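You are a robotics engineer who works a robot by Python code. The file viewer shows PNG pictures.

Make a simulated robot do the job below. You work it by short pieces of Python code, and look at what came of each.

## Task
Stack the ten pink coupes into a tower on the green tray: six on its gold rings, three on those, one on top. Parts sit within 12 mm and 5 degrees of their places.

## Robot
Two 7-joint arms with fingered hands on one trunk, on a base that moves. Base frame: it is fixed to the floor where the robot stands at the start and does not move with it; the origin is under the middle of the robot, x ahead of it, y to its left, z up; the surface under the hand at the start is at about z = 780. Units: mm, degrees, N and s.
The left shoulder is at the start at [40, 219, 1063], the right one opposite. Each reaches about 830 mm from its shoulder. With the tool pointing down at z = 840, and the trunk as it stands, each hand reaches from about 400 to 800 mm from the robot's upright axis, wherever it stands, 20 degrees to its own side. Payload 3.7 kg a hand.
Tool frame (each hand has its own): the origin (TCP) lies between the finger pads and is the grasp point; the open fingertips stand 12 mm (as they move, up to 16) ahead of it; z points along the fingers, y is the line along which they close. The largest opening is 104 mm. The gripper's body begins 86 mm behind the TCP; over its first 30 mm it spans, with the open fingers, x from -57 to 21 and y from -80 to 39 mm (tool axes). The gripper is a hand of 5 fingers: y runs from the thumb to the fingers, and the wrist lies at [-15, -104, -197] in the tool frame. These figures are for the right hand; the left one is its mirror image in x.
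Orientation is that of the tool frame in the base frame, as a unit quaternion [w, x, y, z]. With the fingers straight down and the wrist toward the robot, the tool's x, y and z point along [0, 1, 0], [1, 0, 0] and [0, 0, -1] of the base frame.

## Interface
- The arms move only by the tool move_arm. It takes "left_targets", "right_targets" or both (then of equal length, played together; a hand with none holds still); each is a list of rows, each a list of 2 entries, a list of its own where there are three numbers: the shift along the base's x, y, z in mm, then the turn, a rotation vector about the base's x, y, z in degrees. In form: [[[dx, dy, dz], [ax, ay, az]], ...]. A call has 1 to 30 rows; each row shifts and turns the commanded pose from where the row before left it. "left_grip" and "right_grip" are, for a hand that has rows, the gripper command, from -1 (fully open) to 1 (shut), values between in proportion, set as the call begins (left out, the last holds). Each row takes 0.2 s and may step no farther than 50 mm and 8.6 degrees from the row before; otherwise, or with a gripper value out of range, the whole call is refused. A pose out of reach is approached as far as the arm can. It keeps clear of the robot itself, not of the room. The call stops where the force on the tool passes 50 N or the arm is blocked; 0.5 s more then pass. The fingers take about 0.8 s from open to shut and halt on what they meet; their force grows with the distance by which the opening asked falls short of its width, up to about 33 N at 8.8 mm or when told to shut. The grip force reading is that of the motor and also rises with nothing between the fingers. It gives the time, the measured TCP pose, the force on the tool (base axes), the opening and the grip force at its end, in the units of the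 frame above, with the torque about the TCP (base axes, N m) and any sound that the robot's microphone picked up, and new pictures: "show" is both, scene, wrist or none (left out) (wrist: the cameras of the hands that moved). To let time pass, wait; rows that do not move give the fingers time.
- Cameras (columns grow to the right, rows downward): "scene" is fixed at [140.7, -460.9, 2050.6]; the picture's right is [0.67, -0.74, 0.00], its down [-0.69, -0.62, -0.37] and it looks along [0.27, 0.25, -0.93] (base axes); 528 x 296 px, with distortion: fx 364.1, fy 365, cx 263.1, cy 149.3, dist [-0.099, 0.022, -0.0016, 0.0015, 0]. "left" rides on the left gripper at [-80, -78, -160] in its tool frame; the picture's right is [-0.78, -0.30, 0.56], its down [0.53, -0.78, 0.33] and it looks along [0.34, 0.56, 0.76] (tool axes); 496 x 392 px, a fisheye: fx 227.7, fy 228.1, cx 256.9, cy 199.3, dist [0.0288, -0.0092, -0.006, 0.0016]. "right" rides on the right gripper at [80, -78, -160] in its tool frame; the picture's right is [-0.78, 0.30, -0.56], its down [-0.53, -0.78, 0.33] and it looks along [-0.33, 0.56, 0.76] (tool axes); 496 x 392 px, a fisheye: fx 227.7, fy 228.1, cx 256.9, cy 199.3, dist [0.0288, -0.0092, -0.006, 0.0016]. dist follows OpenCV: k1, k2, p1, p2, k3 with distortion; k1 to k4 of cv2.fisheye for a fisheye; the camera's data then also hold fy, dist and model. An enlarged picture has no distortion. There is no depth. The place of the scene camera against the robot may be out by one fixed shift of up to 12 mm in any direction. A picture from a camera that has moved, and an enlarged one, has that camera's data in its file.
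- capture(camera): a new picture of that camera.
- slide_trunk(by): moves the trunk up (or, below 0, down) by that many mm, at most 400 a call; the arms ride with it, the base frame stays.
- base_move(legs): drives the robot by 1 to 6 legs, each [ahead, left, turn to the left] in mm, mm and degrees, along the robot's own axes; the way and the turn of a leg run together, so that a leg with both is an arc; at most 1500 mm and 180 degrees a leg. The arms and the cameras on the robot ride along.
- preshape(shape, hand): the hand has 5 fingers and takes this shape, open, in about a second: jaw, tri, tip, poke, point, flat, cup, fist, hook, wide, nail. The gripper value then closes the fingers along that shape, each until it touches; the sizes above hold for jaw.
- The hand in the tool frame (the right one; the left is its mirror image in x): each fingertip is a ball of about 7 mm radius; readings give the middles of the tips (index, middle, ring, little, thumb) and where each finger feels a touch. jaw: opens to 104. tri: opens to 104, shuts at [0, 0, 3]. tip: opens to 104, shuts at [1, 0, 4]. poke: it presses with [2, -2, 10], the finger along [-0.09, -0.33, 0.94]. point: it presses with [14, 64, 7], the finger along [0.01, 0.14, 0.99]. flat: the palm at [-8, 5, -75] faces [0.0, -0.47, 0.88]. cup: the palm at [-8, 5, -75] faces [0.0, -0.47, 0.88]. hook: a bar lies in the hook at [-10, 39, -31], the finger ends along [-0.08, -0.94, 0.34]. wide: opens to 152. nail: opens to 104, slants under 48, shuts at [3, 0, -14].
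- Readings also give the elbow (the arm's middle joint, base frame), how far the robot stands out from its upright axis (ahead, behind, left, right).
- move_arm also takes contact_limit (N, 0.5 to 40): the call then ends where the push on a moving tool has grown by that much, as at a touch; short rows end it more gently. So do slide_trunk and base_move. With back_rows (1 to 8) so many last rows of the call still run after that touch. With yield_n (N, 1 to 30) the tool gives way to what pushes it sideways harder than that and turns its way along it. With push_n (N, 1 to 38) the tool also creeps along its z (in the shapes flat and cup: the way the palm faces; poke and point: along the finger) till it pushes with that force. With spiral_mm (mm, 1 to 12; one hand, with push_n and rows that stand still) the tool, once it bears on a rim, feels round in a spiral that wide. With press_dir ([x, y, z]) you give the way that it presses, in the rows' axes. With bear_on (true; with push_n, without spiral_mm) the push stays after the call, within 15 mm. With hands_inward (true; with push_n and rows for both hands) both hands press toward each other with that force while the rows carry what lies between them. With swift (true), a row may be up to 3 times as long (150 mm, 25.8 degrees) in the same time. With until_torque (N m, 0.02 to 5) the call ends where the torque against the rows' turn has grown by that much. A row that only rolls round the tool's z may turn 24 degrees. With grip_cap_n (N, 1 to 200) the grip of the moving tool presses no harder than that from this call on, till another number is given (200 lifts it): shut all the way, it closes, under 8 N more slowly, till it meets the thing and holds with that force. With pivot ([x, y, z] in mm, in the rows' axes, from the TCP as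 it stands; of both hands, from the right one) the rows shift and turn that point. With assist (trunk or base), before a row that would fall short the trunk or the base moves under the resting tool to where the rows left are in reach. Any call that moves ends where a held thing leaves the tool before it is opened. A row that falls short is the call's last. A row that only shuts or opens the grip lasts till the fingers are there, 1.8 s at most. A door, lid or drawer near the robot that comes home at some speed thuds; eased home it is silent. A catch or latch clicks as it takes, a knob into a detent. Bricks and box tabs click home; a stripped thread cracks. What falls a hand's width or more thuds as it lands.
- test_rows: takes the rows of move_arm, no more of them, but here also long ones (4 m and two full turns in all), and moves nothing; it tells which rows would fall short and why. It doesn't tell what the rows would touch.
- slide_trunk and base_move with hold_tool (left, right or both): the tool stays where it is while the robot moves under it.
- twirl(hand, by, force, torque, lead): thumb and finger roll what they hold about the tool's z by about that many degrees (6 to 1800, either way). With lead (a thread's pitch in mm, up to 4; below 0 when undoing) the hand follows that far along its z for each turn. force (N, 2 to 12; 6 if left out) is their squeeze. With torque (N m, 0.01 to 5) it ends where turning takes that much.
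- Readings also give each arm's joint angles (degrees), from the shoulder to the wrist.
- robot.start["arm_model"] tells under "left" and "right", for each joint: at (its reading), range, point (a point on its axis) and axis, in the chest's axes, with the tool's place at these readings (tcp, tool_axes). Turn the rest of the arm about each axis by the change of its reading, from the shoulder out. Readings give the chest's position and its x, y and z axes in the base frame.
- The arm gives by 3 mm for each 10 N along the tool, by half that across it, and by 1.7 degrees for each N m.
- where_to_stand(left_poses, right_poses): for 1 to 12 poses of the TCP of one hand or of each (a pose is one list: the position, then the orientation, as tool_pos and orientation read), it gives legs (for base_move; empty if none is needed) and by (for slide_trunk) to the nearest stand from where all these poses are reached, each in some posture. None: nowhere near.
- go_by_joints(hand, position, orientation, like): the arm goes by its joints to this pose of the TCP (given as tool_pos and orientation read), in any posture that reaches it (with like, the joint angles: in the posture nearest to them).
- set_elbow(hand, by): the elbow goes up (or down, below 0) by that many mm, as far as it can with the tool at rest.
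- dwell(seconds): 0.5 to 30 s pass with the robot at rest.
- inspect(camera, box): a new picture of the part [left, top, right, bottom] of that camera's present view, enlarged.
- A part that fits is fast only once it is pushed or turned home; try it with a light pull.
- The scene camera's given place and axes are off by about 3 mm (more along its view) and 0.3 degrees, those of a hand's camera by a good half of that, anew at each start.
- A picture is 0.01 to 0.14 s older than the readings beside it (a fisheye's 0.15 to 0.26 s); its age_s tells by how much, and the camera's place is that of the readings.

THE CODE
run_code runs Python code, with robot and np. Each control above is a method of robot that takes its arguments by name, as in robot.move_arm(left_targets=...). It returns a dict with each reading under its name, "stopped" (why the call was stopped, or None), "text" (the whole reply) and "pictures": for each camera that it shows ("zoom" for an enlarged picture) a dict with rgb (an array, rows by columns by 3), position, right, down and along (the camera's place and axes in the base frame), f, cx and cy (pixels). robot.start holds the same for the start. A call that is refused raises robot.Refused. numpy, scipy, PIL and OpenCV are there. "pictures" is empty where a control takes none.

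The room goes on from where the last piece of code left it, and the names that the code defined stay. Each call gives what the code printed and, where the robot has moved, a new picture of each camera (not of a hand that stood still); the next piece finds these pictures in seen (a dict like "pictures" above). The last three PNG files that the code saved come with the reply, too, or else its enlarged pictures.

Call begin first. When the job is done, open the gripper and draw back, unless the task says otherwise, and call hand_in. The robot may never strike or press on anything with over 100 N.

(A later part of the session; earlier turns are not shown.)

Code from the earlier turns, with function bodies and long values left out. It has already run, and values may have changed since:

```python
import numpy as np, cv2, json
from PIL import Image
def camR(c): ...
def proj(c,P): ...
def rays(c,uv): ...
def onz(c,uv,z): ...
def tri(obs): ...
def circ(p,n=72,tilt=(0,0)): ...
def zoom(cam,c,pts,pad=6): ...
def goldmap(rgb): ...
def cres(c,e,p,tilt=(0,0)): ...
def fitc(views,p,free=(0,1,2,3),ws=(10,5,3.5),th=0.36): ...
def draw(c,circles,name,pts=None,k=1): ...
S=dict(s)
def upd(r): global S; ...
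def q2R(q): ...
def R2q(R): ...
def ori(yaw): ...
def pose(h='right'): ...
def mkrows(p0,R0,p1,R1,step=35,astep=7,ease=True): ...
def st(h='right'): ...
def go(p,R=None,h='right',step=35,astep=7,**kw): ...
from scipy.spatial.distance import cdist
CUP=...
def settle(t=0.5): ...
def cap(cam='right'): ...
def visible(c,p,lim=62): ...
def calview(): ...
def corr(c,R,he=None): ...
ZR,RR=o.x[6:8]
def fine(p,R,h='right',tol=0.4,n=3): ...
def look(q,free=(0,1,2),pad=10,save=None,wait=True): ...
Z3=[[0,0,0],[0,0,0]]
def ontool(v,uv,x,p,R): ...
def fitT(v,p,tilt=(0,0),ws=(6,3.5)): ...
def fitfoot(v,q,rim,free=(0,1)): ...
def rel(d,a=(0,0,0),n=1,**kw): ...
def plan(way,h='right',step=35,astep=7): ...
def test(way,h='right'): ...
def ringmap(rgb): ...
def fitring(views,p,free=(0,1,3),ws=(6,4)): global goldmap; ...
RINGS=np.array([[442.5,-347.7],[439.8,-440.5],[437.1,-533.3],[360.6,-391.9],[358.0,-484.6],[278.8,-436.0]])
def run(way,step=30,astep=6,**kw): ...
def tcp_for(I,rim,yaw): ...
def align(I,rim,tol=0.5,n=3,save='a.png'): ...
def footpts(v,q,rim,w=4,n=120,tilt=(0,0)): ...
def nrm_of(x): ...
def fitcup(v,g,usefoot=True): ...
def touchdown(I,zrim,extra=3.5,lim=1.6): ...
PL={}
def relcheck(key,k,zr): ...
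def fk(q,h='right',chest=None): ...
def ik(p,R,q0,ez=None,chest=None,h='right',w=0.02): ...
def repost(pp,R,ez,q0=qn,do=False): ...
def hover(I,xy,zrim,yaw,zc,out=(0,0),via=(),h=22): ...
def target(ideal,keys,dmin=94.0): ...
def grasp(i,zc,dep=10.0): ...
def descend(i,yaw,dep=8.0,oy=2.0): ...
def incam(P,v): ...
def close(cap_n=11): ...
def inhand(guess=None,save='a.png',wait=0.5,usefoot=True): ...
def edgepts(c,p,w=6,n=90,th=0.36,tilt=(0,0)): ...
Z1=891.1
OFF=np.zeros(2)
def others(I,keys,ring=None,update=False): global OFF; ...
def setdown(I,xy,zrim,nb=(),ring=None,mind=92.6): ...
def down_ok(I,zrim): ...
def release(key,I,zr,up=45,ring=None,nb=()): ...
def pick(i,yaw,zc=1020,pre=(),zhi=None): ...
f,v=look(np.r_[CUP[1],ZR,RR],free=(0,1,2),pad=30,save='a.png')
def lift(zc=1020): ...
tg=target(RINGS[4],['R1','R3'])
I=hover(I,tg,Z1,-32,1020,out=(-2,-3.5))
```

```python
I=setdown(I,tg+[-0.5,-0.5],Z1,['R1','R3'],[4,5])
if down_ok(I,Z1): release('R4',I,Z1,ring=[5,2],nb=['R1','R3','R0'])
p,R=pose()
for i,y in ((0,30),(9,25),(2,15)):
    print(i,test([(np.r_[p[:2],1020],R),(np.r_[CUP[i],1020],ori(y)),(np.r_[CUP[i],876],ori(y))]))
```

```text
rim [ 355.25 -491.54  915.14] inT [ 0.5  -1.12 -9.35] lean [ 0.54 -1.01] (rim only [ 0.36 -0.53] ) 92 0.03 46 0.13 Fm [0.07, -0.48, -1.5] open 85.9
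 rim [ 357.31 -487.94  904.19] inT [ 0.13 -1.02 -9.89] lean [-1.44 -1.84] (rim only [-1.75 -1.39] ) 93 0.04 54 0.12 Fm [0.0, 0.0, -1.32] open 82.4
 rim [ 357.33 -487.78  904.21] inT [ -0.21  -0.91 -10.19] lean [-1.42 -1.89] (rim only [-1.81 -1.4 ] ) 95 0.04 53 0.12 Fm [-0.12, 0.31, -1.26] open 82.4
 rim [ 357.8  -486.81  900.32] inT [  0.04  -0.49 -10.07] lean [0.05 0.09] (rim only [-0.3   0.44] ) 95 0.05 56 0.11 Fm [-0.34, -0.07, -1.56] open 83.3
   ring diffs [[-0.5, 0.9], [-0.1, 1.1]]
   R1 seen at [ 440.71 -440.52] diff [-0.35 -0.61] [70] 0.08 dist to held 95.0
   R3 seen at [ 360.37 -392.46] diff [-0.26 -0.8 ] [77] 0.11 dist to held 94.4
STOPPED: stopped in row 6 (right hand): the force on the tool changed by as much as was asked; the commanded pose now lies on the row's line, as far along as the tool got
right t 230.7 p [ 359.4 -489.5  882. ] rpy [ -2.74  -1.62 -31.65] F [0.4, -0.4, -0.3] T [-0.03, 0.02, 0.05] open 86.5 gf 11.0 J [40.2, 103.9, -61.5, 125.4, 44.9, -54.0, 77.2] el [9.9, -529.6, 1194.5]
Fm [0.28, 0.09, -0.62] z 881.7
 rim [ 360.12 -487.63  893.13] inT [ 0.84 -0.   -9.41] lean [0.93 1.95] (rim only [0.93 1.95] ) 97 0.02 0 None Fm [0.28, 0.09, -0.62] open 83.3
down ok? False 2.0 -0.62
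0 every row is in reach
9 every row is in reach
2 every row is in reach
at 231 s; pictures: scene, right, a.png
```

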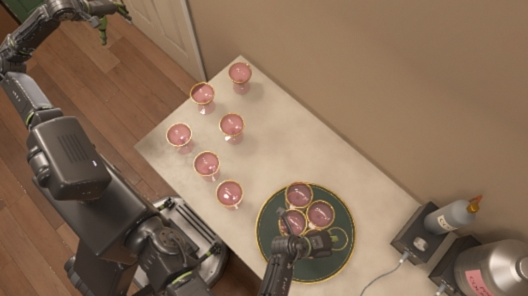

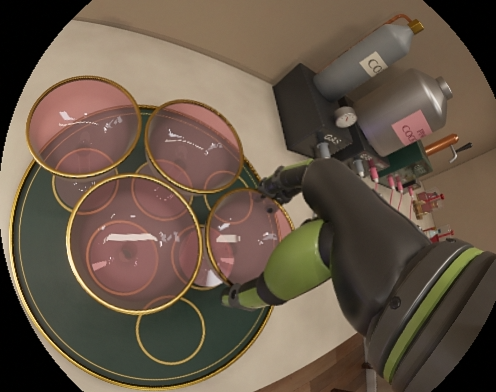

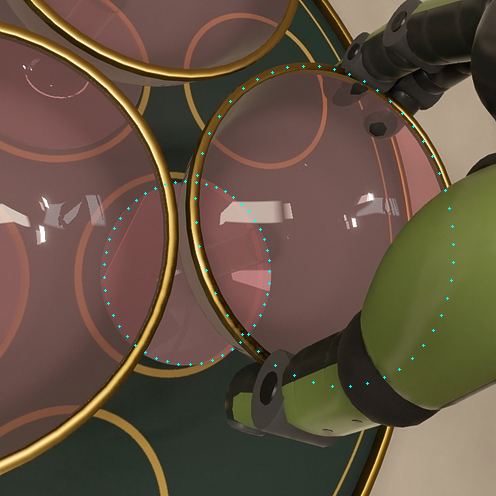

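```python
I=inhand(I['rimT']); print(S['right_fingertips'])
rel([0,0,7],n=3)
for k in range(3):
    I=inhand(I['rimT'],wait=0.7); t=S['right_fingertips']; print('    ',t[0],t[1],t[4],S.get('right_touch'),S['right_gripper_force'])
st(); others(I,['R1','R3'],[4,5])
```

```text
rim [ 359.71 -487.21  893.87] inT [ 0.98 -0.34 -9.86] lean [1.12 1.77] (rim only [0.81 2.03] ) 94 0.04 49 0.17 Fm [-0.24, 0.0, -0.49] open 85.4
[[8.3, 45.9, 4.6], [-9.0, 43.8, 4.3], [-25.3, -4.2, -66.2], [-37.5, -7.1, -69.4], [0.0, -50.6, 2.3]]
 rim [ 359.78 -486.96  898.67] inT [ 0.21 -0.37 -9.63] lean [1.51 3.17] (rim only [1.23 3.34] ) 94 0.03 51 0.15 Fm [0.19, -0.11, -1.59] open 85.7
     [8.3, 45.9, 4.6] [-9.3, 45.2, 3.8] [0.1, -51.1, 5.0] [[9.3, 42.4, -7.7], [-7.5, 40.0, 3.0], None, None, [1.4, -45.2, -9.1]] 10.9
 rim [ 359.81 -486.91  898.64] inT [ 0.27 -0.38 -9.6 ] lean [1.51 3.16] (rim only [1.14 3.38] ) 93 0.03 51 0.14 Fm [0.0, -0.24, -1.42] open 85.7
     [8.3, 45.9, 4.6] [-9.3, 45.2, 3.8] [0.1, -51.1, 5.0] [[8.6, 43.3, -7.3], [-6.4, 39.5, 2.8], None, None, [0.9, -44.9, -9.9]] 11.5
 rim [ 359.82 -486.91  898.63] inT [ 0.27 -0.36 -9.6 ] lean [1.53 3.17] (rim only [1.15 3.31] ) 92 0.04 50 0.12 Fm [-0.5, 0.34, -1.4] open 85.7
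     [8.3, 45.9, 4.6] [-9.3, 45.2, 3.8] [0.1, -51.1, 5.0] [[9.0, 42.7, -8.4], [-7.0, 39.7, 3.1], None, None, [1.4, -44.5, -10.5]] 10.8
right t 234.9 p [ 359.3 -488.9  888.7] rpy [ -2.74  -1.62 -31.65] F [0.0, -0.5, -1.1] T [-0.01, 0.03, 0.0] open 85.7 gf 10.8 J [40.5, 104.2, -60.5, 125.6, 46.1, -54.6, 76.3] el [5.8, -529.6, 1193.6]
   ring diffs [[0.2, -0.5], [0.5, -0.5]]
   R1 seen at [ 441.44 -441.53] diff [-0.27 -0.15] [82] 0.13 dist to held 93.4
   R3 seen at [ 361.09 -393.68] diff [-0.19 -0.53] [79] 0.15 dist to held 93.2
at 235 s; pictures: scene, right, a.png
```

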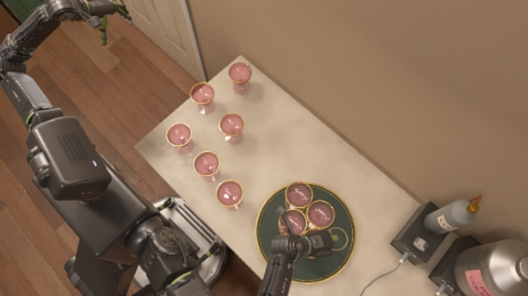

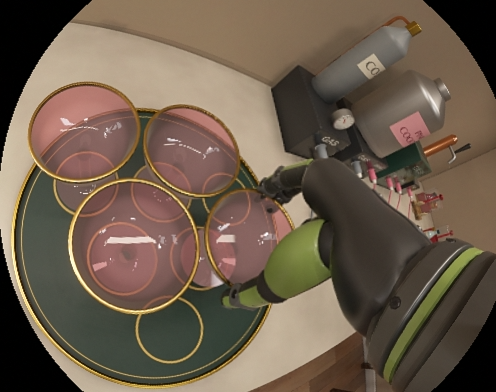

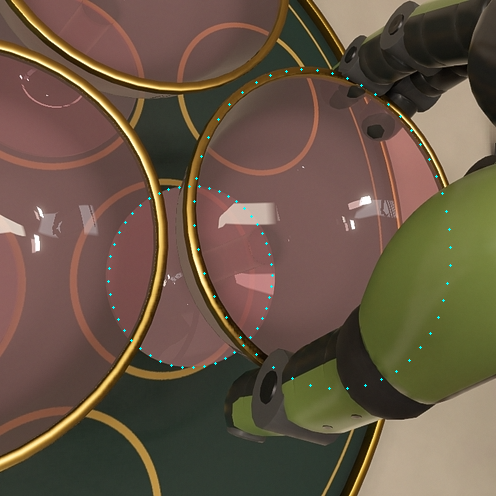

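```python
rel([-1.5,-1.5,6],n=2)
I=setdown(I,tg+[-0.3,-0.5],Z1,['R1','R3'],[4,5])
if down_ok(I,Z1): release('R4',I,Z1,ring=[5,2],nb=['R1','R3','R0'])
```

```text
rim [ 357.59 -486.62  904.53] inT [ 1.07 -0.66 -8.94] lean [1.22 2.48] (rim only [0.84 2.67] ) 92 0.02 51 0.13 Fm [0.03, -0.4, -1.07] open 86.6
 rim [ 358.27 -487.5   904.78] inT [ 1.05 -0.47 -9.23] lean [0.06 0.  ] (rim only [-0.16  0.35] ) 93 0.04 51 0.16 Fm [-0.29, 0.19, -1.38] open 83.1
   ring diffs [[0.0, 0.8], [0.5, 0.7]]
   R1 seen at [ 440.9  -440.22] diff [-0.71 -0.12] [77] 0.3 dist to held 95.2
   R3 seen at [ 360.89 -392.62] diff [-0.28 -0.75] [79] 0.32 dist to held 94.9
STOPPED: stopped in row 10 (right hand): the force on the tool changed by as much as was asked; the commanded pose now lies on the row's line, as far along as the tool got
right t 240.9 p [ 357.6 -489.6  881.6] rpy [ -0.06  -1.28 -31.69] F [0.1, 0.8, -0.6] T [-0.02, 0.01, -0.05] open 82.6 gf 11.2 J [40.4, 105.5, -62.9, 124.7, 46.1, -49.5, 77.7] el [2.9, -530.9, 1197.4]
Fm [-0.22, 0.22, -0.91] z 881.5
 rim [ 358.22 -488.35  892.15] inT [ 0.52 -0.08 -8.89] lean [-0.8  -1.22] (rim only [-0.8  -1.22] ) 94 0.03 0 None Fm [-0.22, 0.22, -0.91] open 82.6
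down ok? False 1.1 -0.91
at 242 s; pictures: scene, right, a.png
```

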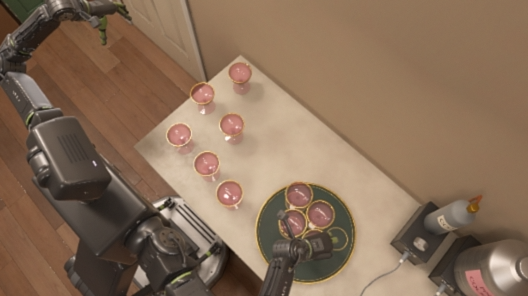

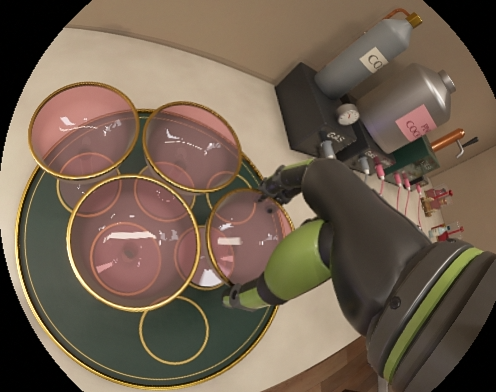

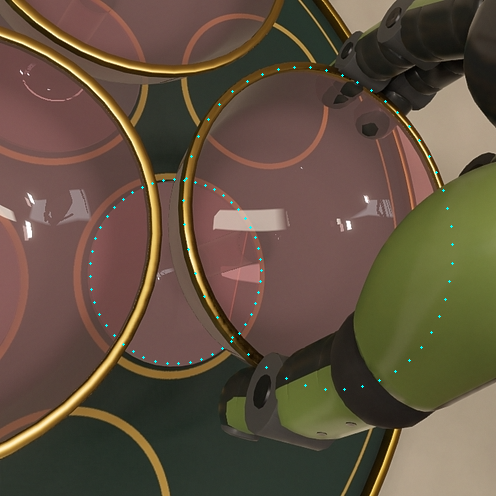

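```python
def seat(I,zrim,n=3):
    for k in range(n):
        F=S['right_mean force'][2]
        if F>0.0 and I['rim'][2]-zrim<1.5: break
        rel([0,0,-0.9],n=2); I=inhand(I['rimT'],wait=0.7,usefoot=False)
    return I
I=seat(I,Z1); others(I,['R1','R3'],[4,5])
if down_ok(I,Z1): release('R4',I,Z1,ring=[5,2],nb=['R1','R3','R0'])
```

```text
rim [ 356.37 -489.3   890.91] inT [ 0.24  0.04 -9.14] lean [-1.04 -1.25] (rim only [-1.04 -1.25] ) 96 0.03 0 None Fm [0.72, 0.69, 0.96] open 82.5
   ring diffs [[-0.7, -0.1], [-0.2, -0.0]]
   R1 seen at [ 440.36 -441.56] diff [-0.53 -0.61] [72] 0.21 dist to held 96.6
   R3 seen at [ 360.27 -393.65] diff [-0.17 -0.94] [75] 0.19 dist to held 95.7
down ok? True -0.2 0.96
open 102.1 None
placed R4 (array([ 358.73, -486.01,  890.61,   44.17]), [54], 0.05) lean [-0.16  0.21]
   ring diffs [[0.7, 0.5], [0.1, 0.3]]
   R1 seen at [ 441.52 -441.01] diff [-0.25 -0.52] [80] 0.07 dist to held 94.2
   R3 seen at [ 361.19 -392.94] diff [-0.14 -0.69] [77] 0.16 dist to held 92.9
   R0 seen at [ 444.69 -347.41] diff [-0.38 -0.74] [81] 0.1 dist to held 163.0
PL R4 [ 358.21 -486.24  891.1 ]
at 248 s; pictures: scene, right, a.png, b.png
```

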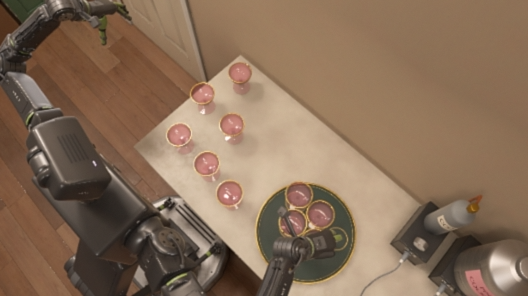

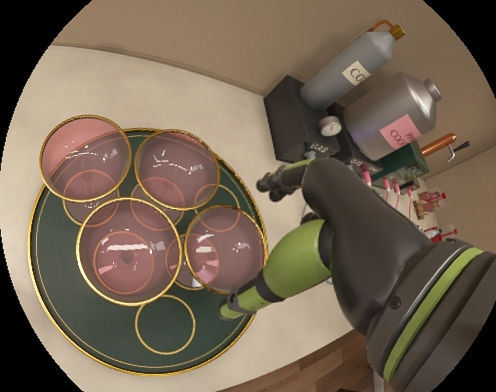

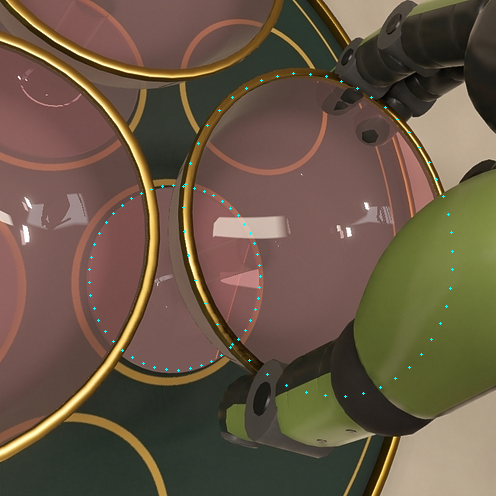

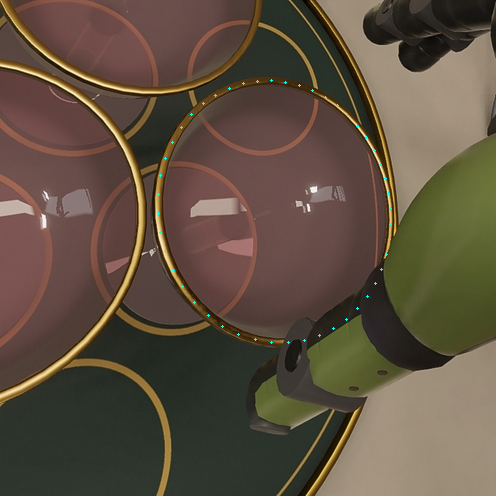

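```python
for k in ('R0','R3','R1'): PL[k][:2]+=[-0.2,-0.5]
def pick(i,yaw,zc=1020,pre=(),zhi=None):
    R=ori(yaw); xy=np.array(CUP[i]); off=R.apply([0,2.6,0])[:2]; p,R0=pose(); zhi=zc if zhi is None else zhi
    way=([(np.r_[p[:2],zhi],R0)] if p[2]<zhi-5 else [])+list(pre)+[(np.r_[xy-off,zhi],R),(np.r_[xy-off,ZR+25],R)]
    t=test(way+[(np.r_[xy-off,ZR-10],R)]); print(t); assert t.startswith('every')
    run(way,step=35); st()
    descend(i,yaw,dep=7.3,oy=2.6); close()
    for k in range(2):
        t=S['right_fingertips']
        if t[4][1]>-49.5 and S['right_opening']<87: break
        upd(robot.move_arm(right_targets=[Z3],right_grip=-1))
        f,v=look(np.r_[CUP[i],ZR,RR],free=(0,1,2)); o=incam(f[0][:3],v); print('regrasp; cup in tool',o)
        rel(pose()[1].apply(o-[0,3.2,-6.8]),n=2); close()
    return lift(zc)
CUP[0]=[655.0,124.0]
I=pick(0,30)
tg=target(RINGS[2],['R1','R4'],94.3)
print(test([(np.r_[tg,1020],ori(28)),(np.r_[tg,880],ori(28))]))
```

```text
every row is in reach
right t 254.0 p [655.  124.1 908.2] rpy [ 0.   0.  29.9] F [0.3, -0.1, 0.4] T [-0.01, -0.01, 0.0] open 102.1 gf 0.0 J [83.8, -12.2, -81.9, 31.9, 68.7, -53.7, 17.2] el [342.1, -133.6, 1115.5]
cup 0 (array([654.24, 122.92, 884.62,  44.03]), [62], 0.04)
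cup in tool [ 1.04  4.82 -5.71] (by TCP reading [ 1.57  3.96 -5.51] )
open 79.4 10.9 [[9.3, 44.7, -8.5], [-7.2, 43.0, 2.6], None, None, [1.0, -42.9, -9.3]] [8.9, 47.3, 3.8] [-9.2, 47.2, 3.9] [-1.0, -46.7, 2.6] [0.14, -0.46, 0.33]
 rim [652.95 123.16 900.52] inT [-0.05  1.76 -8.62] lean [ 0.89 -0.51] (rim only [ 0.51 -0.45] ) 99 0.04 59 0.12 Fm [-0.26, 0.37, -1.71] open 79.5
 rim [652.87 123.37 900.39] inT [-0.06  1.78 -8.59] lean [ 0.89 -0.49] (rim only [ 0.51 -0.45] ) 99 0.04 59 0.11 Fm [-0.01, 0.07, -1.32] open 79.5
target [ 438.54 -535.64] off [ 1.44 -2.34]
every row is in reach
at 266 s; pictures: scene, right, c.png, a.png
```

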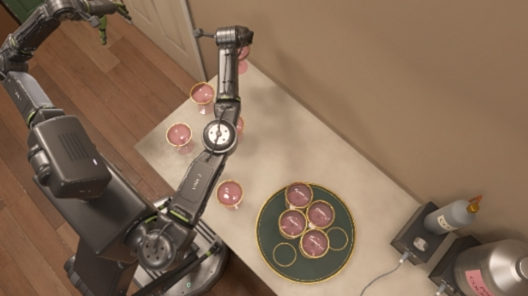

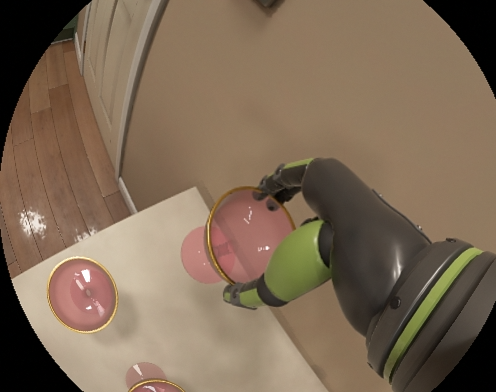

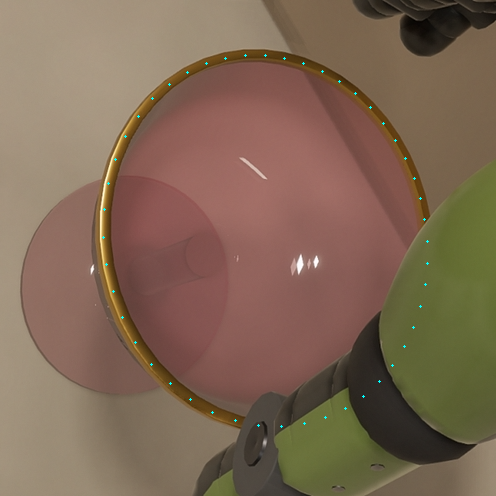

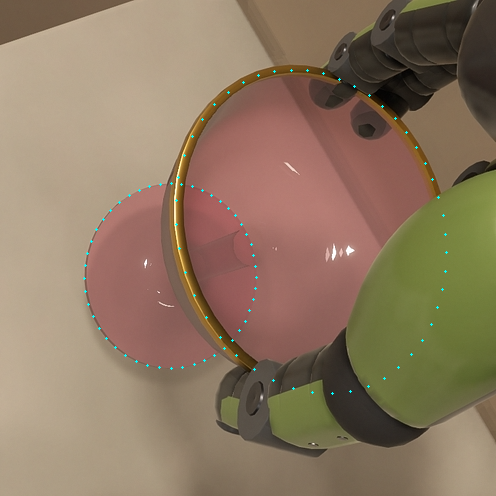

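```python
p,R=pose()
I=hover(I,tg,Z1,28,1035,out=(2,-3.5),via=[([600,40,1035],R)]); others(I,['R1','R4'],[2,5])
I=setdown(I,tg,Z1,['R1','R4'],[2,5]); I=seat(I,Z1)
if down_ok(I,Z1): release('R2',I,Z1,ring=[5,2],nb=['R1','R4','R3'])
```

```text
every row is in reach
 rim [ 440.04 -540.27 1045.12] inT [ 0.49  1.49 -8.44] lean [ 1.2  -0.85] (rim only [ 1.2  -0.85] ) 98 0.05 0 None Fm [-0.09, 0.08, -1.11] open 76.5
right t 275.8 p [ 440.4 -540.7  902.2] rpy [-1.14 -0.55 28.25] F [0.0, -0.6, -1.8] T [0.03, 0.03, 0.02] open 76.4 gf 11.7 J [72.6, 88.6, -79.5, 79.6, 117.0, -54.3, -47.6] el [64.5, -532.7, 1131.8]
 rim [ 440.95 -538.93  912.45] inT [ 0.47  1.17 -9.07] lean [ 0.91 -0.08] (rim only [0.69 0.29] ) 93 0.05 53 0.18 Fm [0.39, 0.47, -1.52] open 76.5
   ring diffs [[-0.3, 0.9], [-0.0, 1.1]]
   R1 seen at [ 441.04 -439.39] diff [0.05 0.98] [81] 0.15 dist to held 99.5
   R4 seen at [ 358.32 -484.24] diff [0.26 1.  ] [74] 0.09 dist to held 99.1
 rim [ 440.89 -538.81  912.73] inT [ 0.52  1.12 -9.25] lean [ 0.9  -0.13] (rim only [0.91 0.28] ) 95 0.05 52 0.12 Fm [-0.06, 0.17, -1.24] open 76.5
 rim [ 438.75 -535.14  903.37] inT [ 0.82  1.33 -9.21] lean [ 0.05 -0.3 ] (rim only [0.05 0.05] ) 96 0.05 54 0.13 Fm [0.09, 0.12, -1.59] open 76.7
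   ring diffs [[0.5, 0.7], [0.6, 0.9]]
   R1 seen at [ 441.8  -439.53] diff [0.14 1.06] [82] 0.07 dist to held 95.7
   R4 seen at [ 358.8 -484.6] diff [0.08 0.85] [75] 0.05 dist to held 94.6
STOPPED: stopped in row 11 (right hand): the force on the tool changed by as much as was asked; the commanded pose now lies on the row's line, as far along as the tool got
right t 281.6 p [ 435.8 -538.   881. ] rpy [-1.46 -1.14 28.42] F [-0.8, -0.6, -1.8] T [0.01, -0.02, 0.02] open 76.5 gf 11.0 J [69.9, 89.0, -81.1, 80.8, 119.1, -49.6, -49.7] el [68.1, -539.4, 1134.2]
Fm [-0.01, 0.11, -1.35] z 881.2
 rim [ 437.94 -535.65  891.54] inT [ 0.69  1.13 -8.98] lean [0.   0.08] (rim only [0.   0.08] ) 91 0.06 0 None Fm [-0.01, 0.11, -1.35] open 76.6
 rim [ 438.07 -535.51  891.5 ] inT [ 0.7   0.96 -9.44] lean [0.2 0.2] (rim only [0.2 0.2] ) 95 0.04 0 None Fm [0.44, -0.12, 0.9] open 76.7
down ok? True 0.4 0.9
open 101.7 None
placed R2 (array([ 438.79, -535.74,  890.12,   44.17]), [63], 0.05) lean [0.1  0.22]
   ring diffs [[0.8, 0.4], [0.2, 0.2]]
   R1 seen at [ 441.55 -440.41] diff [-0.1   0.65] [76] 0.23 dist to held 95.4
   R4 seen at [ 358.92 -485.14] diff [0.21 0.79] [75] 0.23 dist to held 94.1
   R3 seen at [ 361.43 -392.57] diff [0.21 0.25] [36] 0.29 dist to held 162.5
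PL R2 [ 437.82 -536.05  891.1 ]
at 288 s; pictures: scene, right, a.png, b.png
```

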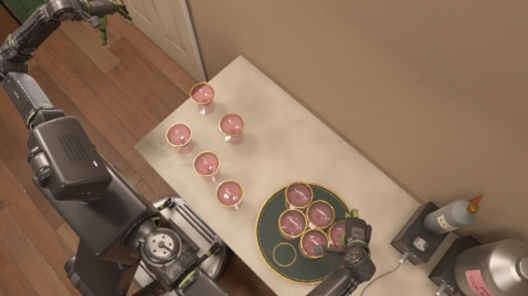

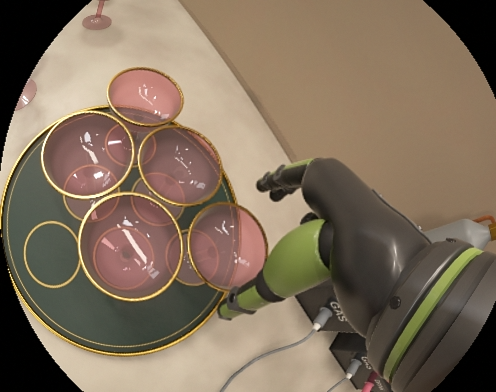

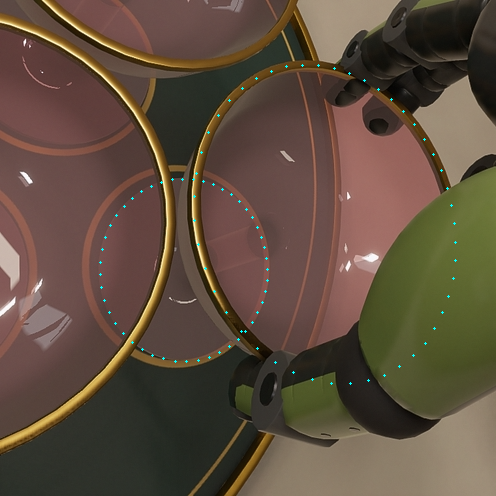

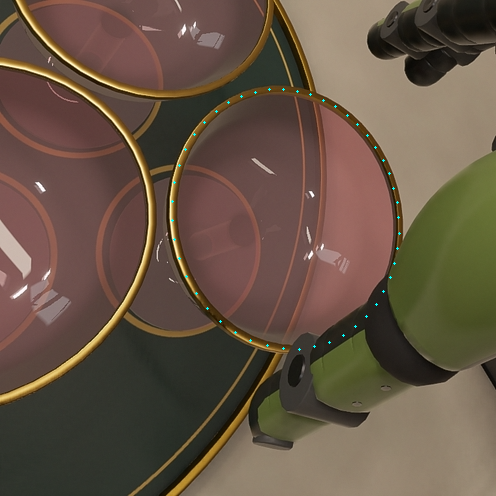

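```python
CUP[9]=[496.5,165.0]
I=pick(9,35,zc=1035)
tg=target(RINGS[5],['R3','R4'],94.3)
for y in (90,82): print(y,test([([470,-200,1035],ori(35)),([380,-440,1035],ori(60)),(np.r_[tg,1035],ori(y)),(np.r_[tg,878],ori(y)),(np.r_[tg,1035],ori(y))]))
```

```text
every row is in reach
right t 296.0 p [495.7 163.4 908.2] rpy [-0.04 -0.41 34.46] F [-1.0, 0.1, 0.8] T [-0.01, -0.02, -0.01] open 101.7 gf 0.1 J [84.2, -0.1, -89.8, 82.2, 54.4, -65.3, 54.6] el [356.0, -196.0, 1109.5]
cup 9 (array([496.24, 163.84, 884.62,  44.09]), [64], 0.05)
cup in tool [-1.19  2.37 -7.62] (by TCP reading [-0.35  2.06 -6.83] )
open 78.7 11.7 [[8.1, 45.1, -7.6], [-7.8, 41.8, 3.4], None, None, [0.1, -42.7, -8.2]] [9.7, 48.2, 5.0] [-9.2, 46.6, 4.3] [-0.3, -46.8, 3.8] [0.04, -0.02, 0.1]
 rim [497.08 162.02 900.89] inT [-0.55  1.44 -7.89] lean [ 1.13 -0.55] (rim only [ 0.89 -0.29] ) 98 0.03 59 0.11 Fm [0.08, -0.01, -1.13] open 78.8
 rim [497.03 162.19 901.01] inT [-0.38  1.49 -8.11] lean [ 1.32 -0.34] (rim only [ 1.06 -0.19] ) 96 0.05 59 0.11 Fm [0.32, -0.03, -1.25] open 77.9
target [ 277.16 -436.86] off [-1.64 -0.86]
90 every row is in reach
82 every row is in reach
at 307 s; pictures: scene, right, c.png, a.png
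```

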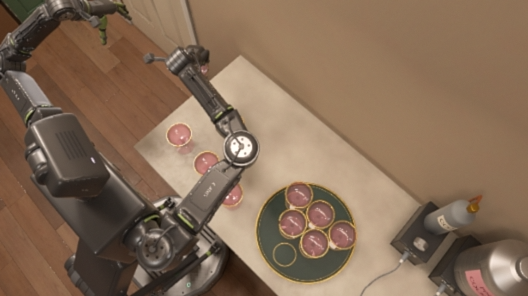

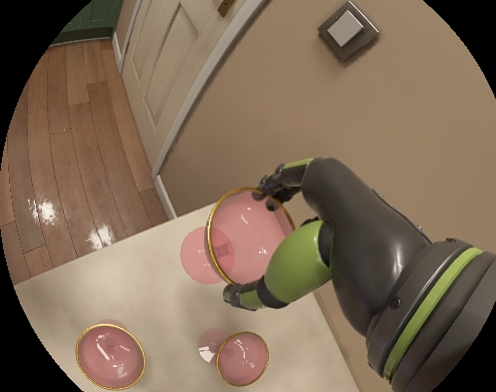

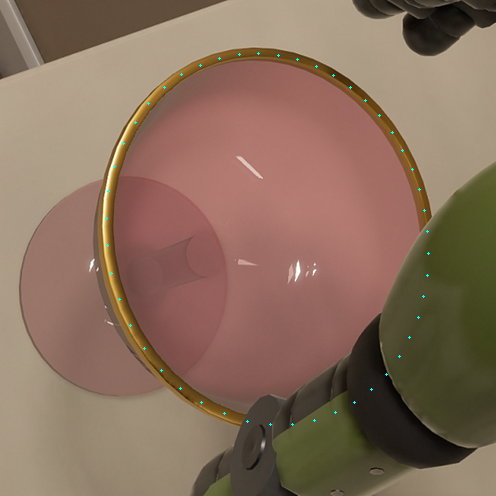

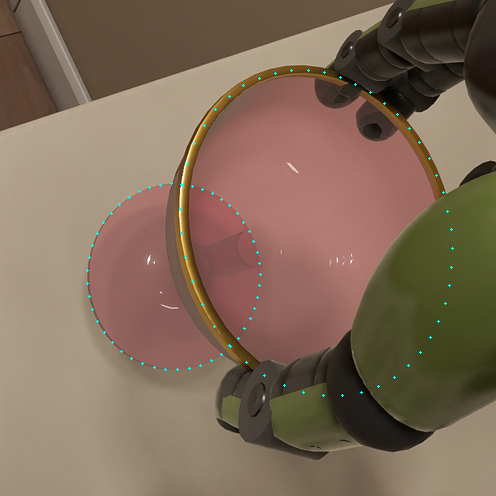

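```python
tg=tg+[-0.5,0]
I=hover(I,tg,Z1,90,1035,out=(-5,0),via=[([470,-200,1035],ori(35)),([380,-440,1035],ori(60))]); others(I,['R3','R4'],[5])
z=robot.inspect(camera='scene',box=[245,175,360,290])
Image.fromarray(z['pictures']['zoom']['rgb']).save('b.png')
```

```text
every row is in reach
 rim [ 271.54 -437.54 1042.87] inT [-1.12  1.6  -8.99] lean [ 0.03 -0.18] (rim only [ 0.03 -0.18] ) 74 0.08 0 None Fm [0.42, 0.27, -1.73] open 77.6
right t 317.5 p [ 271.6 -438.5  902. ] rpy [-1.03 -0.92 89.78] F [0.9, -0.4, -0.9] T [0.0, 0.01, 0.0] open 77.5 gf 10.7 J [69.2, 102.2, -81.9, 103.3, 130.4, -78.2, -97.7] el [-2.2, -531.8, 1163.6]
 rim [ 270.88 -438.41  911.31] inT [-0.37  1.72 -8.94] lean [ 1.02 -0.56] (rim only [ 1.04 -1.57] ) 75 0.05 61 0.1 Fm [0.04, -0.02, -1.19] open 77.9
   ring diffs [[-1.0, -0.7]]
R3 unseen
   R4 seen at [ 357.58 -485.77] diff [0.36 1.19] [44] 0.12 dist to held 98.8
at 318 s; pictures: scene, right, a.png, b.png
```

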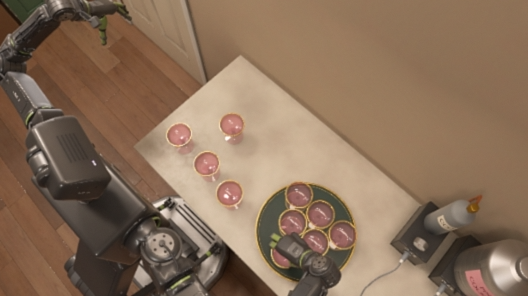

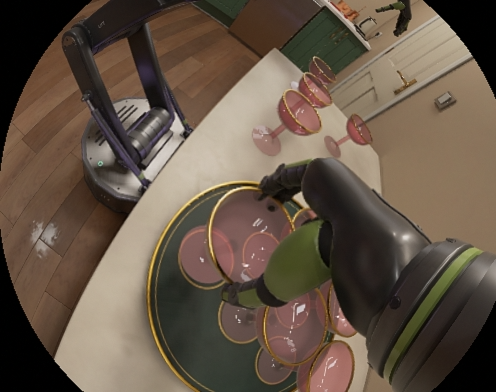

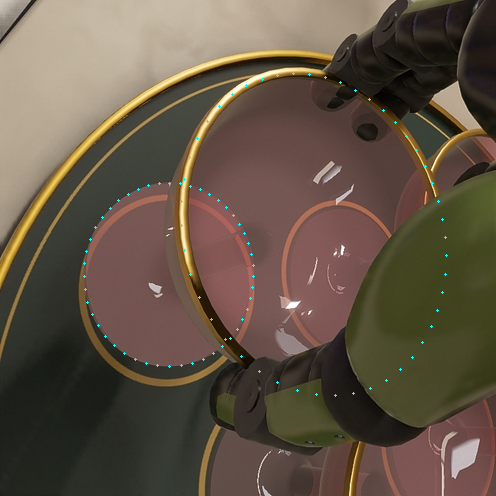

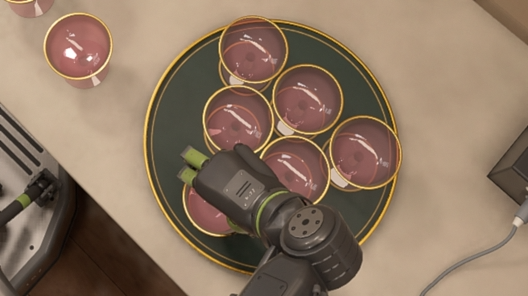

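```python
I=setdown(I,tg+[-0.4,0],Z1,['R3','R4'],[5]); I=seat(I,Z1)
if down_ok(I,Z1): release('R5',I,Z1,ring=[5],nb=['R4','R3'])
```

```text
rim [ 271.28 -438.45  911.78] inT [-0.77  1.69 -9.3 ] lean [ 0.94 -0.28] (rim only [ 1.07 -1.25] ) 79 0.06 56 0.11 Fm [-0.05, 0.11, -1.39] open 76.6
 rim [ 276.39 -436.22  904.37] inT [-0.26  1.05 -8.75] lean [0.1  0.21] (rim only [ 0.16 -0.86] ) 78 0.05 55 0.11 Fm [-0.31, -0.34, -1.29] open 76.6
   ring diffs [[-1.6, -0.1]]
R3 unseen
   R4 seen at [ 357.32 -485.09] diff [0.73 1.22] [48] 0.17 dist to held 94.5
STOPPED: stopped in row 9 (right hand): the force on the tool changed by as much as was asked; the commanded pose now lies on the row's line, as far along as the tool got
right t 323.1 p [ 277.2 -438.4  882.5] rpy [-2.06 -0.69 90.01] F [0.2, 0.5, -1.6] T [0.04, 0.0, 0.0] open 76.1 gf 11.4 J [67.9, 100.8, -84.0, 102.8, 129.8, -74.3, -99.8] el [5.6, -535.5, 1160.0]
Fm [-0.13, 0.38, -0.75] z 882.4
 rim [ 279.17 -434.65  890.61] inT [-1.55  2.04 -7.41] lean [ 1.09 -0.7 ] (rim only [ 1.09 -0.7 ] ) 84 0.05 0 None Fm [-0.13, 0.38, -0.75] open 76.0
 rim [ 279.74 -435.73  889.75] inT [-1.18  2.24 -8.32] lean [ 0.69 -0.68] (rim only [ 0.69 -0.68] ) 86 0.06 0 None Fm [-1.51, -0.42, 1.8] open 77.1
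down ok? True -1.3 1.8
open 96.5 None
placed R5 (array([ 278.34, -435.01,  890.67,   44.17]), [58], 0.09) lean [ 0.19 -0.4 ]
   ring diffs [[0.3, 0.2]]
   R4 seen at [ 359.01 -484.83] diff [0.46 1.19] [49] 0.1 dist to held 94.9
R3 unseen
PL R5 [ 277.86 -435.38  891.1 ]
at 337 s; pictures: scene, right, a.png, b.png
```

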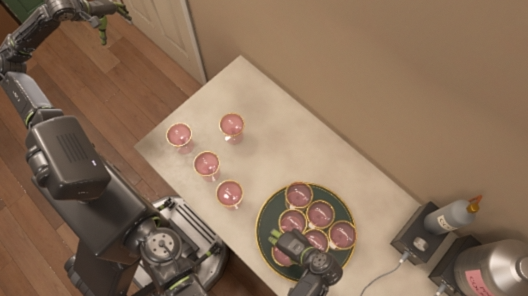

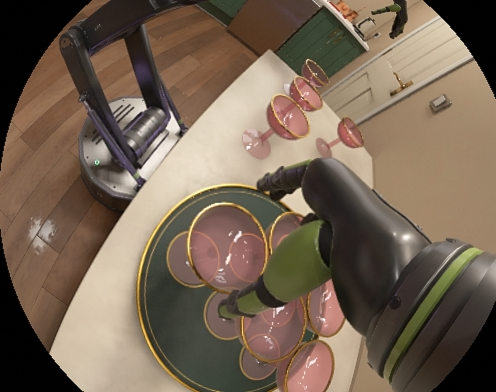

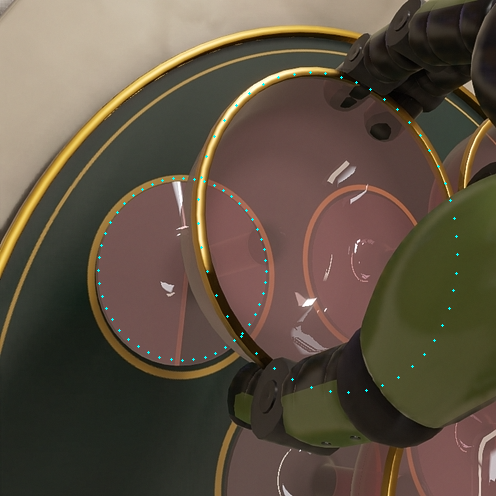

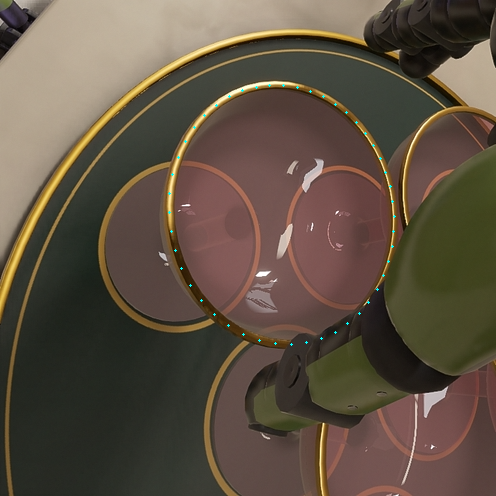

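```python
p,R=pose(); way=[(np.r_[p[:2],1030],R),([400,-520,1040],ori(45)),([430,-520,1040],ori(0))]
t=test(way); print(t); assert t.startswith('every'); run(way,step=35); settle(); st()
def survey(keys,save='a.png'):
    c=cap(); R=pose()[1]; out={}
    for k in keys:
        try:
            v=corr(zoom('right',c,circ(np.r_[PL[k],RR+8]),pad=2),R); f=fitc([v],np.r_[PL[k][:2]+OFF,PL[k][2],RR],free=(0,1),ws=(4,2.5)); x,n,res=fitT(v,f[0],ws=(2.5,))
            out[k]=f[0][:3]; print(k,f[0][:3],'diff',f[0][:2]-PL[k][:2],f[1:],'| free',x[:3],'lean',np.degrees(nrm_of(x)[:2]),n,round(res,2))
        except Exception as e: print(k,'unseen')
    return out
L1=['R%d'%k for k in range(6)]; OFF=np.zeros(2)
o=survey(L1)
for k in o: print(k,'off ring',o[k][:2]-RINGS[int(k[1])])
```

```text
every row is in reach
right t 344.8 p [ 429.3 -519.6 1040.9] rpy [-0.   -0.16  0.16] F [0.1, 0.3, -0.4] T [0.01, -0.01, -0.01] open 96.5 gf 0.1 J [71.3, 93.1, -54.8, 96.8, 90.1, -69.3, 4.5] el [44.0, -538.5, 1152.6]
R0 [ 444.49 -347.51  891.1 ] diff [0.06 0.04] ([67], 0.25) | free [ 444.87 -347.03  889.53] lean [ 0.02 -0.26] 135 0.04
R1 [ 441.44 -440.99  891.1 ] diff [0.29 0.39] ([75], 0.27) | free [ 441.82 -440.97  889.62] lean [ 0.1 -0.2] 151 0.04
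R2 [ 438.19 -536.3   891.1 ] diff [ 0.38 -0.25] ([84], 0.25) | free [ 438.56 -536.74  889.51] lean [0.22 0.02] 166 0.03
R3 [ 361.07 -393.08  891.1 ] diff [0.36 0.05] ([53], 0.24) | free [ 361.06 -392.97  889.96] lean [ 0.38 -0.92] 104 0.09
R4 [ 358.62 -485.95  891.1 ] diff [0.41 0.29] ([78], 0.14) | free [ 358.62 -486.02  890.08] lean [0.38 0.65] 157 0.05
R5 [ 278.   -435.98  891.1 ] diff [ 0.14 -0.6 ] ([58], 0.16) | free [ 277.83 -436.03  890.2 ] lean [ 0.64 -0.5 ] 114 0.11
R0 off ring [1.99 0.19]
R1 off ring [ 1.64 -0.49]
R2 off ring [ 1.09 -3.  ]
R3 off ring [ 0.47 -1.18]
R4 off ring [ 0.62 -1.35]
R5 off ring [-0.8   0.02]
at 349 s; pictures: scene, right, 806_zoom.png, 807_zoom.png, 808_zoom.png
```

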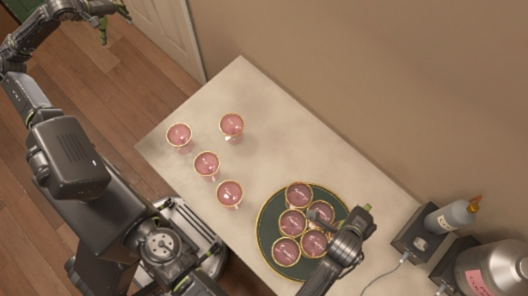

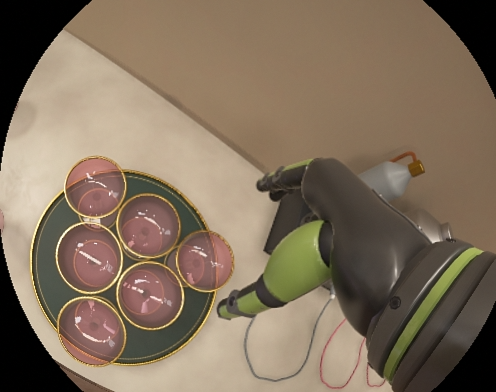

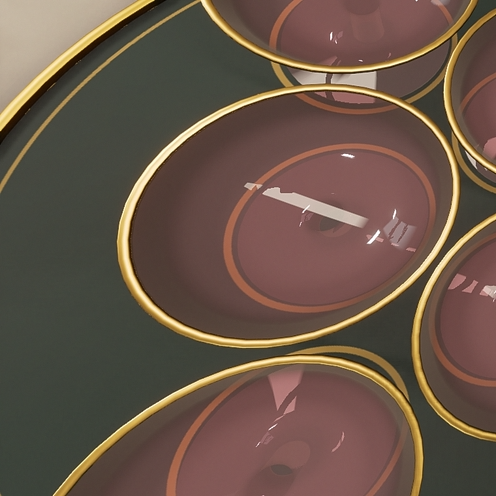

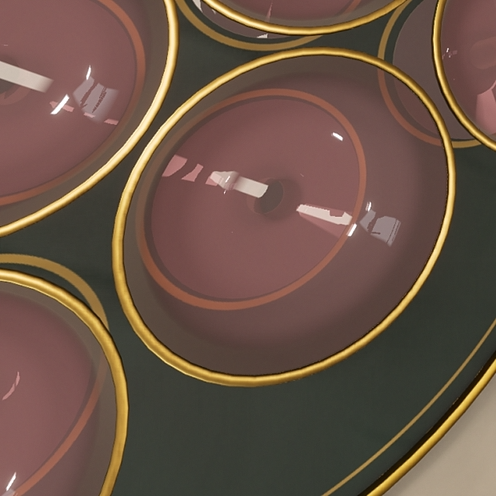

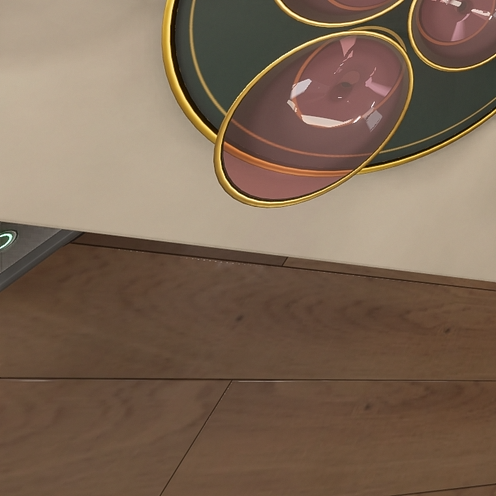

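```python
for k in o: PL[k]=(PL[k]+o[k])/2
def cen(*ks): return np.mean([PL[k][:2] for k in ks],0)
U0=cen('R0','R1','R3'); U1=cen('R1','R2','R4'); U2=cen('R3','R4','R5'); UC=(U0+U1+U2)/3
U=[UC+(u-UC)*1.008 for u in (U0,U1,U2)]; print(U,cdist(U,U))
print(S['right_fingertips'])
def openfull():
    if S['right_opening']<100:
        upd(robot.move_arm(right_targets=[Z3],right_grip=-0.5)); upd(robot.move_arm(right_targets=[Z3],right_grip=-1)); settle()
    t=S['right_fingertips']; print('open',S['right_opening'],t[0],t[1],t[4])
openfull()
CUP[2]=[479.2,-4.0]
I=pick(2,25,zc=1035)
print(test([(np.r_[U[0],1035],ori(10)),(np.r_[U[0],982],ori(10))]))
```

```text
[array([ 415.78, -393.57]), array([ 412.78, -488.2 ]), array([ 331.98, -438.28])] [[ 0.   94.67 94.98]
 [94.67  0.   94.98]
 [94.98 94.98  0.  ]]
[[8.8, 58.9, 3.0], [-9.1, 58.5, 4.1], [-25.1, -7.5, -55.0], [-35.7, -9.2, -61.6], [-0.6, -60.7, 0.9]]
open 100.0 [8.6, 59.1, 2.8] [-8.2, 59.2, 3.5] [0.8, -59.3, 2.0]
every row is in reach
right t 358.6 p [476.8  -7.5 908.6] rpy [-0.21  0.54 25.07] F [-0.4, 1.1, -0.4] T [0.0, 0.0, -0.01] open 100.0 gf 0.1 J [73.2, 27.2, -77.6, 110.1, 47.3, -78.1, 56.0] el [319.7, -345.8, 1067.3]
cup 2 (array([480.24,  -6.18, 884.62,  44.15]), [62], 0.05)
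cup in tool [-1.9   0.61 -7.09] (by TCP reading [-2.28  0.79 -6.45] )
open 91.0 11.4 [[8.3, 45.3, -8.2], [-7.0, 43.2, 3.0], None, None, [0.5, -42.0, -7.7]] [9.0, 50.3, 4.1] [-8.8, 48.4, 3.5] [0.4, -50.7, 3.8] [0.08, -0.28, 0.01]
regrasp; cup in tool [ 0.59  2.04 -6.97]
open 89.2 11.0 [[9.2, 44.8, -7.3], [-6.6, 43.6, 2.8], None, None, [2.2, -43.2, -6.7]] [9.7, 50.8, 5.3] [-8.8, 48.0, 3.3] [0.7, -49.9, 3.8] [-0.59, -0.08, 0.25]
regrasp; cup in tool [-0.16  0.55 -5.66]
open 89.1 10.6 [[8.8, 44.6, -8.3], [-7.7, 41.7, 3.4], None, None, [2.0, -43.0, -8.6]] [9.3, 51.6, 5.1] [-8.8, 47.8, 4.1] [0.3, -48.8, 4.3] [-0.48, -0.32, 0.42]
 rim [474.89  -8.09 898.59] inT [ 0.66  1.37 -8.07] lean [-0.31  0.9 ] (rim only [-0.52  0.98] ) 99 0.05 56 0.11 Fm [-0.08, -0.07, -1.49] open 89.0
 rim [474.92  -8.04 898.09] inT [ 0.78  1.46 -7.67] lean [-0.23  1.78] (rim only [-0.38  1.82] ) 100 0.05 55 0.1 Fm [0.02, 0.06, -1.46] open 91.1
every row is in reach
at 383 s; pictures: scene, right, c.png, a.png
```

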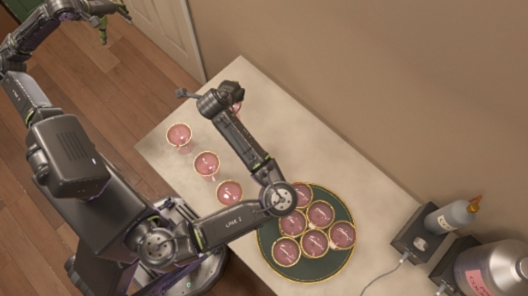

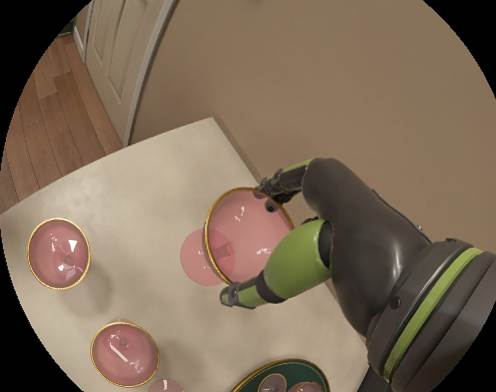

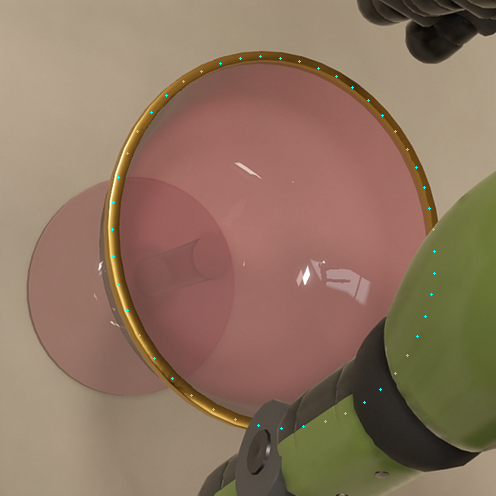

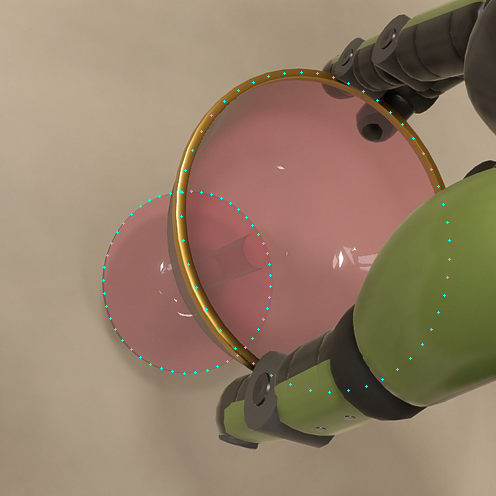

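```python
p,R=pose(); run([(np.r_[p[:2],892],R)],step=30); I=inhand(I['rimT'])
I=align(I,np.r_[I['rim'][:2],ZR+9],tol=3,n=1) if np.linalg.norm(I['lean'])>1.2 else I
dz=I['rim'][2]-ZR-4
if dz>1.5: rel([0,0,-dz],n=int(np.ceil(dz/3))); I['rim']=I['rim']-[0,0,dz]
touchdown(I,ZR,extra=3.5); I=inhand(I['rimT'],wait=0); I=seat(I,ZR); print(down_ok(I,ZR),S['right_fingertips'])
```

```text
rim [474.77  -6.55 897.34] inT [ 1.5   1.46 -6.61] lean [-0.06  1.68] (rim only [-0.21  1.75] ) 100 0.05 55 0.11 Fm [-0.27, -0.05, -1.58] open 92.2
 rim [474.81  -6.49 897.45] inT [ 1.54  1.51 -6.61] lean [-0.08  1.7 ] (rim only [-0.26  1.75] ) 99 0.05 55 0.1 Fm [0.06, 0.12, -1.06] open 92.2
 rim [473.29  -6.27 894.22] inT [ 1.22  0.37 -7.24] lean [ 1.26 -0.43] (rim only [ 1.1  -0.34] ) 101 0.04 57 0.11 Fm [-0.33, 0.04, -1.59] open 88.6
STOPPED: stopped in row 8 (right hand): the force on the tool changed by as much as was asked; the commanded pose now lies on the row's line, as far along as the tool got
right t 389.9 p [473.9  -6.8 877.9] rpy [ 1.83 -0.74 24.9 ] F [0.5, -0.2, 0.4] T [0.0, 0.0, 0.02] open 88.6 gf 11.6 J [69.6, 29.2, -79.6, 110.6, 43.2, -72.8, 57.6] el [309.9, -354.5, 1049.4]
Fm [-0.48, 0.29, 0.67] z 878.1
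 rim [473.21  -6.69 884.71] inT [ 1.62  0.14 -6.92] lean [ 0.71 -0.12] (rim only [ 0.6  -0.01] ) 99 0.04 55 0.11 Fm [-0.48, 0.29, 0.67] open 91.3
down ok? True 0.1 0.67
True [[9.7, 51.8, 5.1], [-8.6, 45.2, 4.8], [-24.9, -4.1, -65.5], [-37.4, -5.7, -71.2], [0.9, -51.9, 3.2]]
at 391 s; pictures: scene, right, a.png
```

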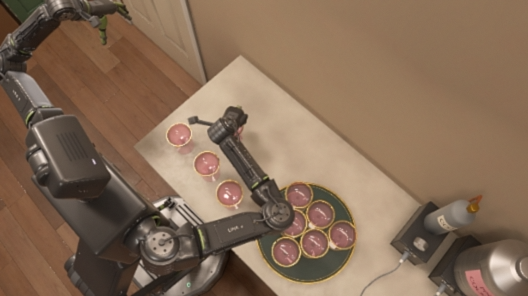

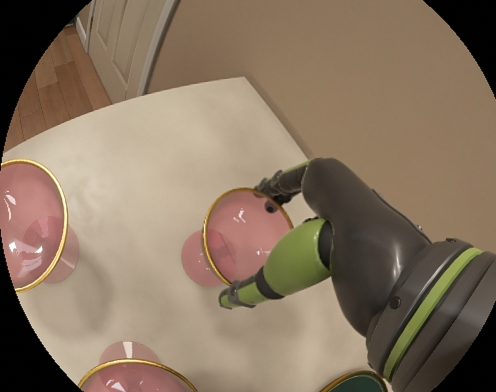

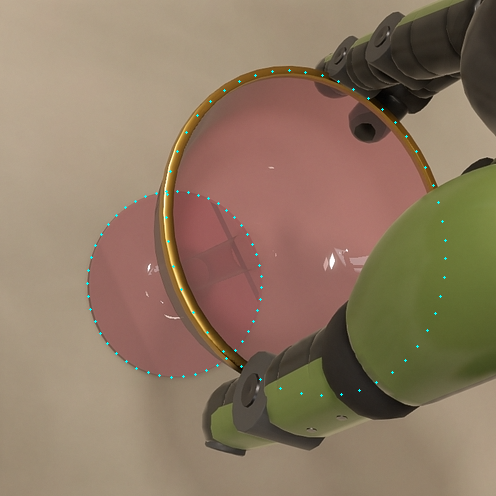

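```python
upd(robot.move_arm(right_targets=[Z3],right_grip=-1)); CUP[2]=I['rim'][:2].tolist()
def recentre(i,yaw,w=(0,2.6,-7.3)):
    for k in range(2):
        f,v=look(np.r_[CUP[i],ZR,RR],free=(0,1,2)); o=incam(f[0][:3],v); print('cup in tool',o); CUP[i]=f[0][:2].tolist()
        R0=pose()[1]; a=(ori(yaw)*R0.inv()).as_rotvec(degrees=True)
        if np.abs(o-w).max()<1.0 and np.linalg.norm(a)<0.7: break
        assert np.abs(o-w).max()<7
        rel(R0.apply(o-w),a if np.linalg.norm(a)>0.7 else (0,0,0),n=2)
recentre(2,25); close(18); close(11)
f,v=look(np.r_[CUP[2],ZR,RR],free=(0,1,2),pad=30,save='a.png'); print(f,incam(f[0][:3],v))
```

```text
cup in tool [ 1.09 -0.69 -6.44]
cup in tool [ 0.23  2.94 -7.56]
open 80.7 18.4 [[9.4, 45.4, -7.9], [-8.0, 42.8, 2.4], None, None, [1.0, -42.3, -8.5]] [9.7, 49.5, 4.3] [-8.5, 47.3, 3.7] [-0.1, -44.0, 2.9] [-0.11, 0.13, 0.06]
open 77.3 10.9 [[9.9, 44.6, -9.0], [-8.3, 42.1, 3.5], None, None, [1.1, -42.4, -9.2]] [9.6, 48.6, 3.6] [-8.5, 47.3, 3.7] [0.4, -46.5, 2.4] [-0.16, -0.07, 0.34]
(array([474.87,  -6.4 , 883.36,  44.17]), [50], 0.13) [-0.2   3.24 -6.29]
at 397 s; pictures: scene, right, a.png
```

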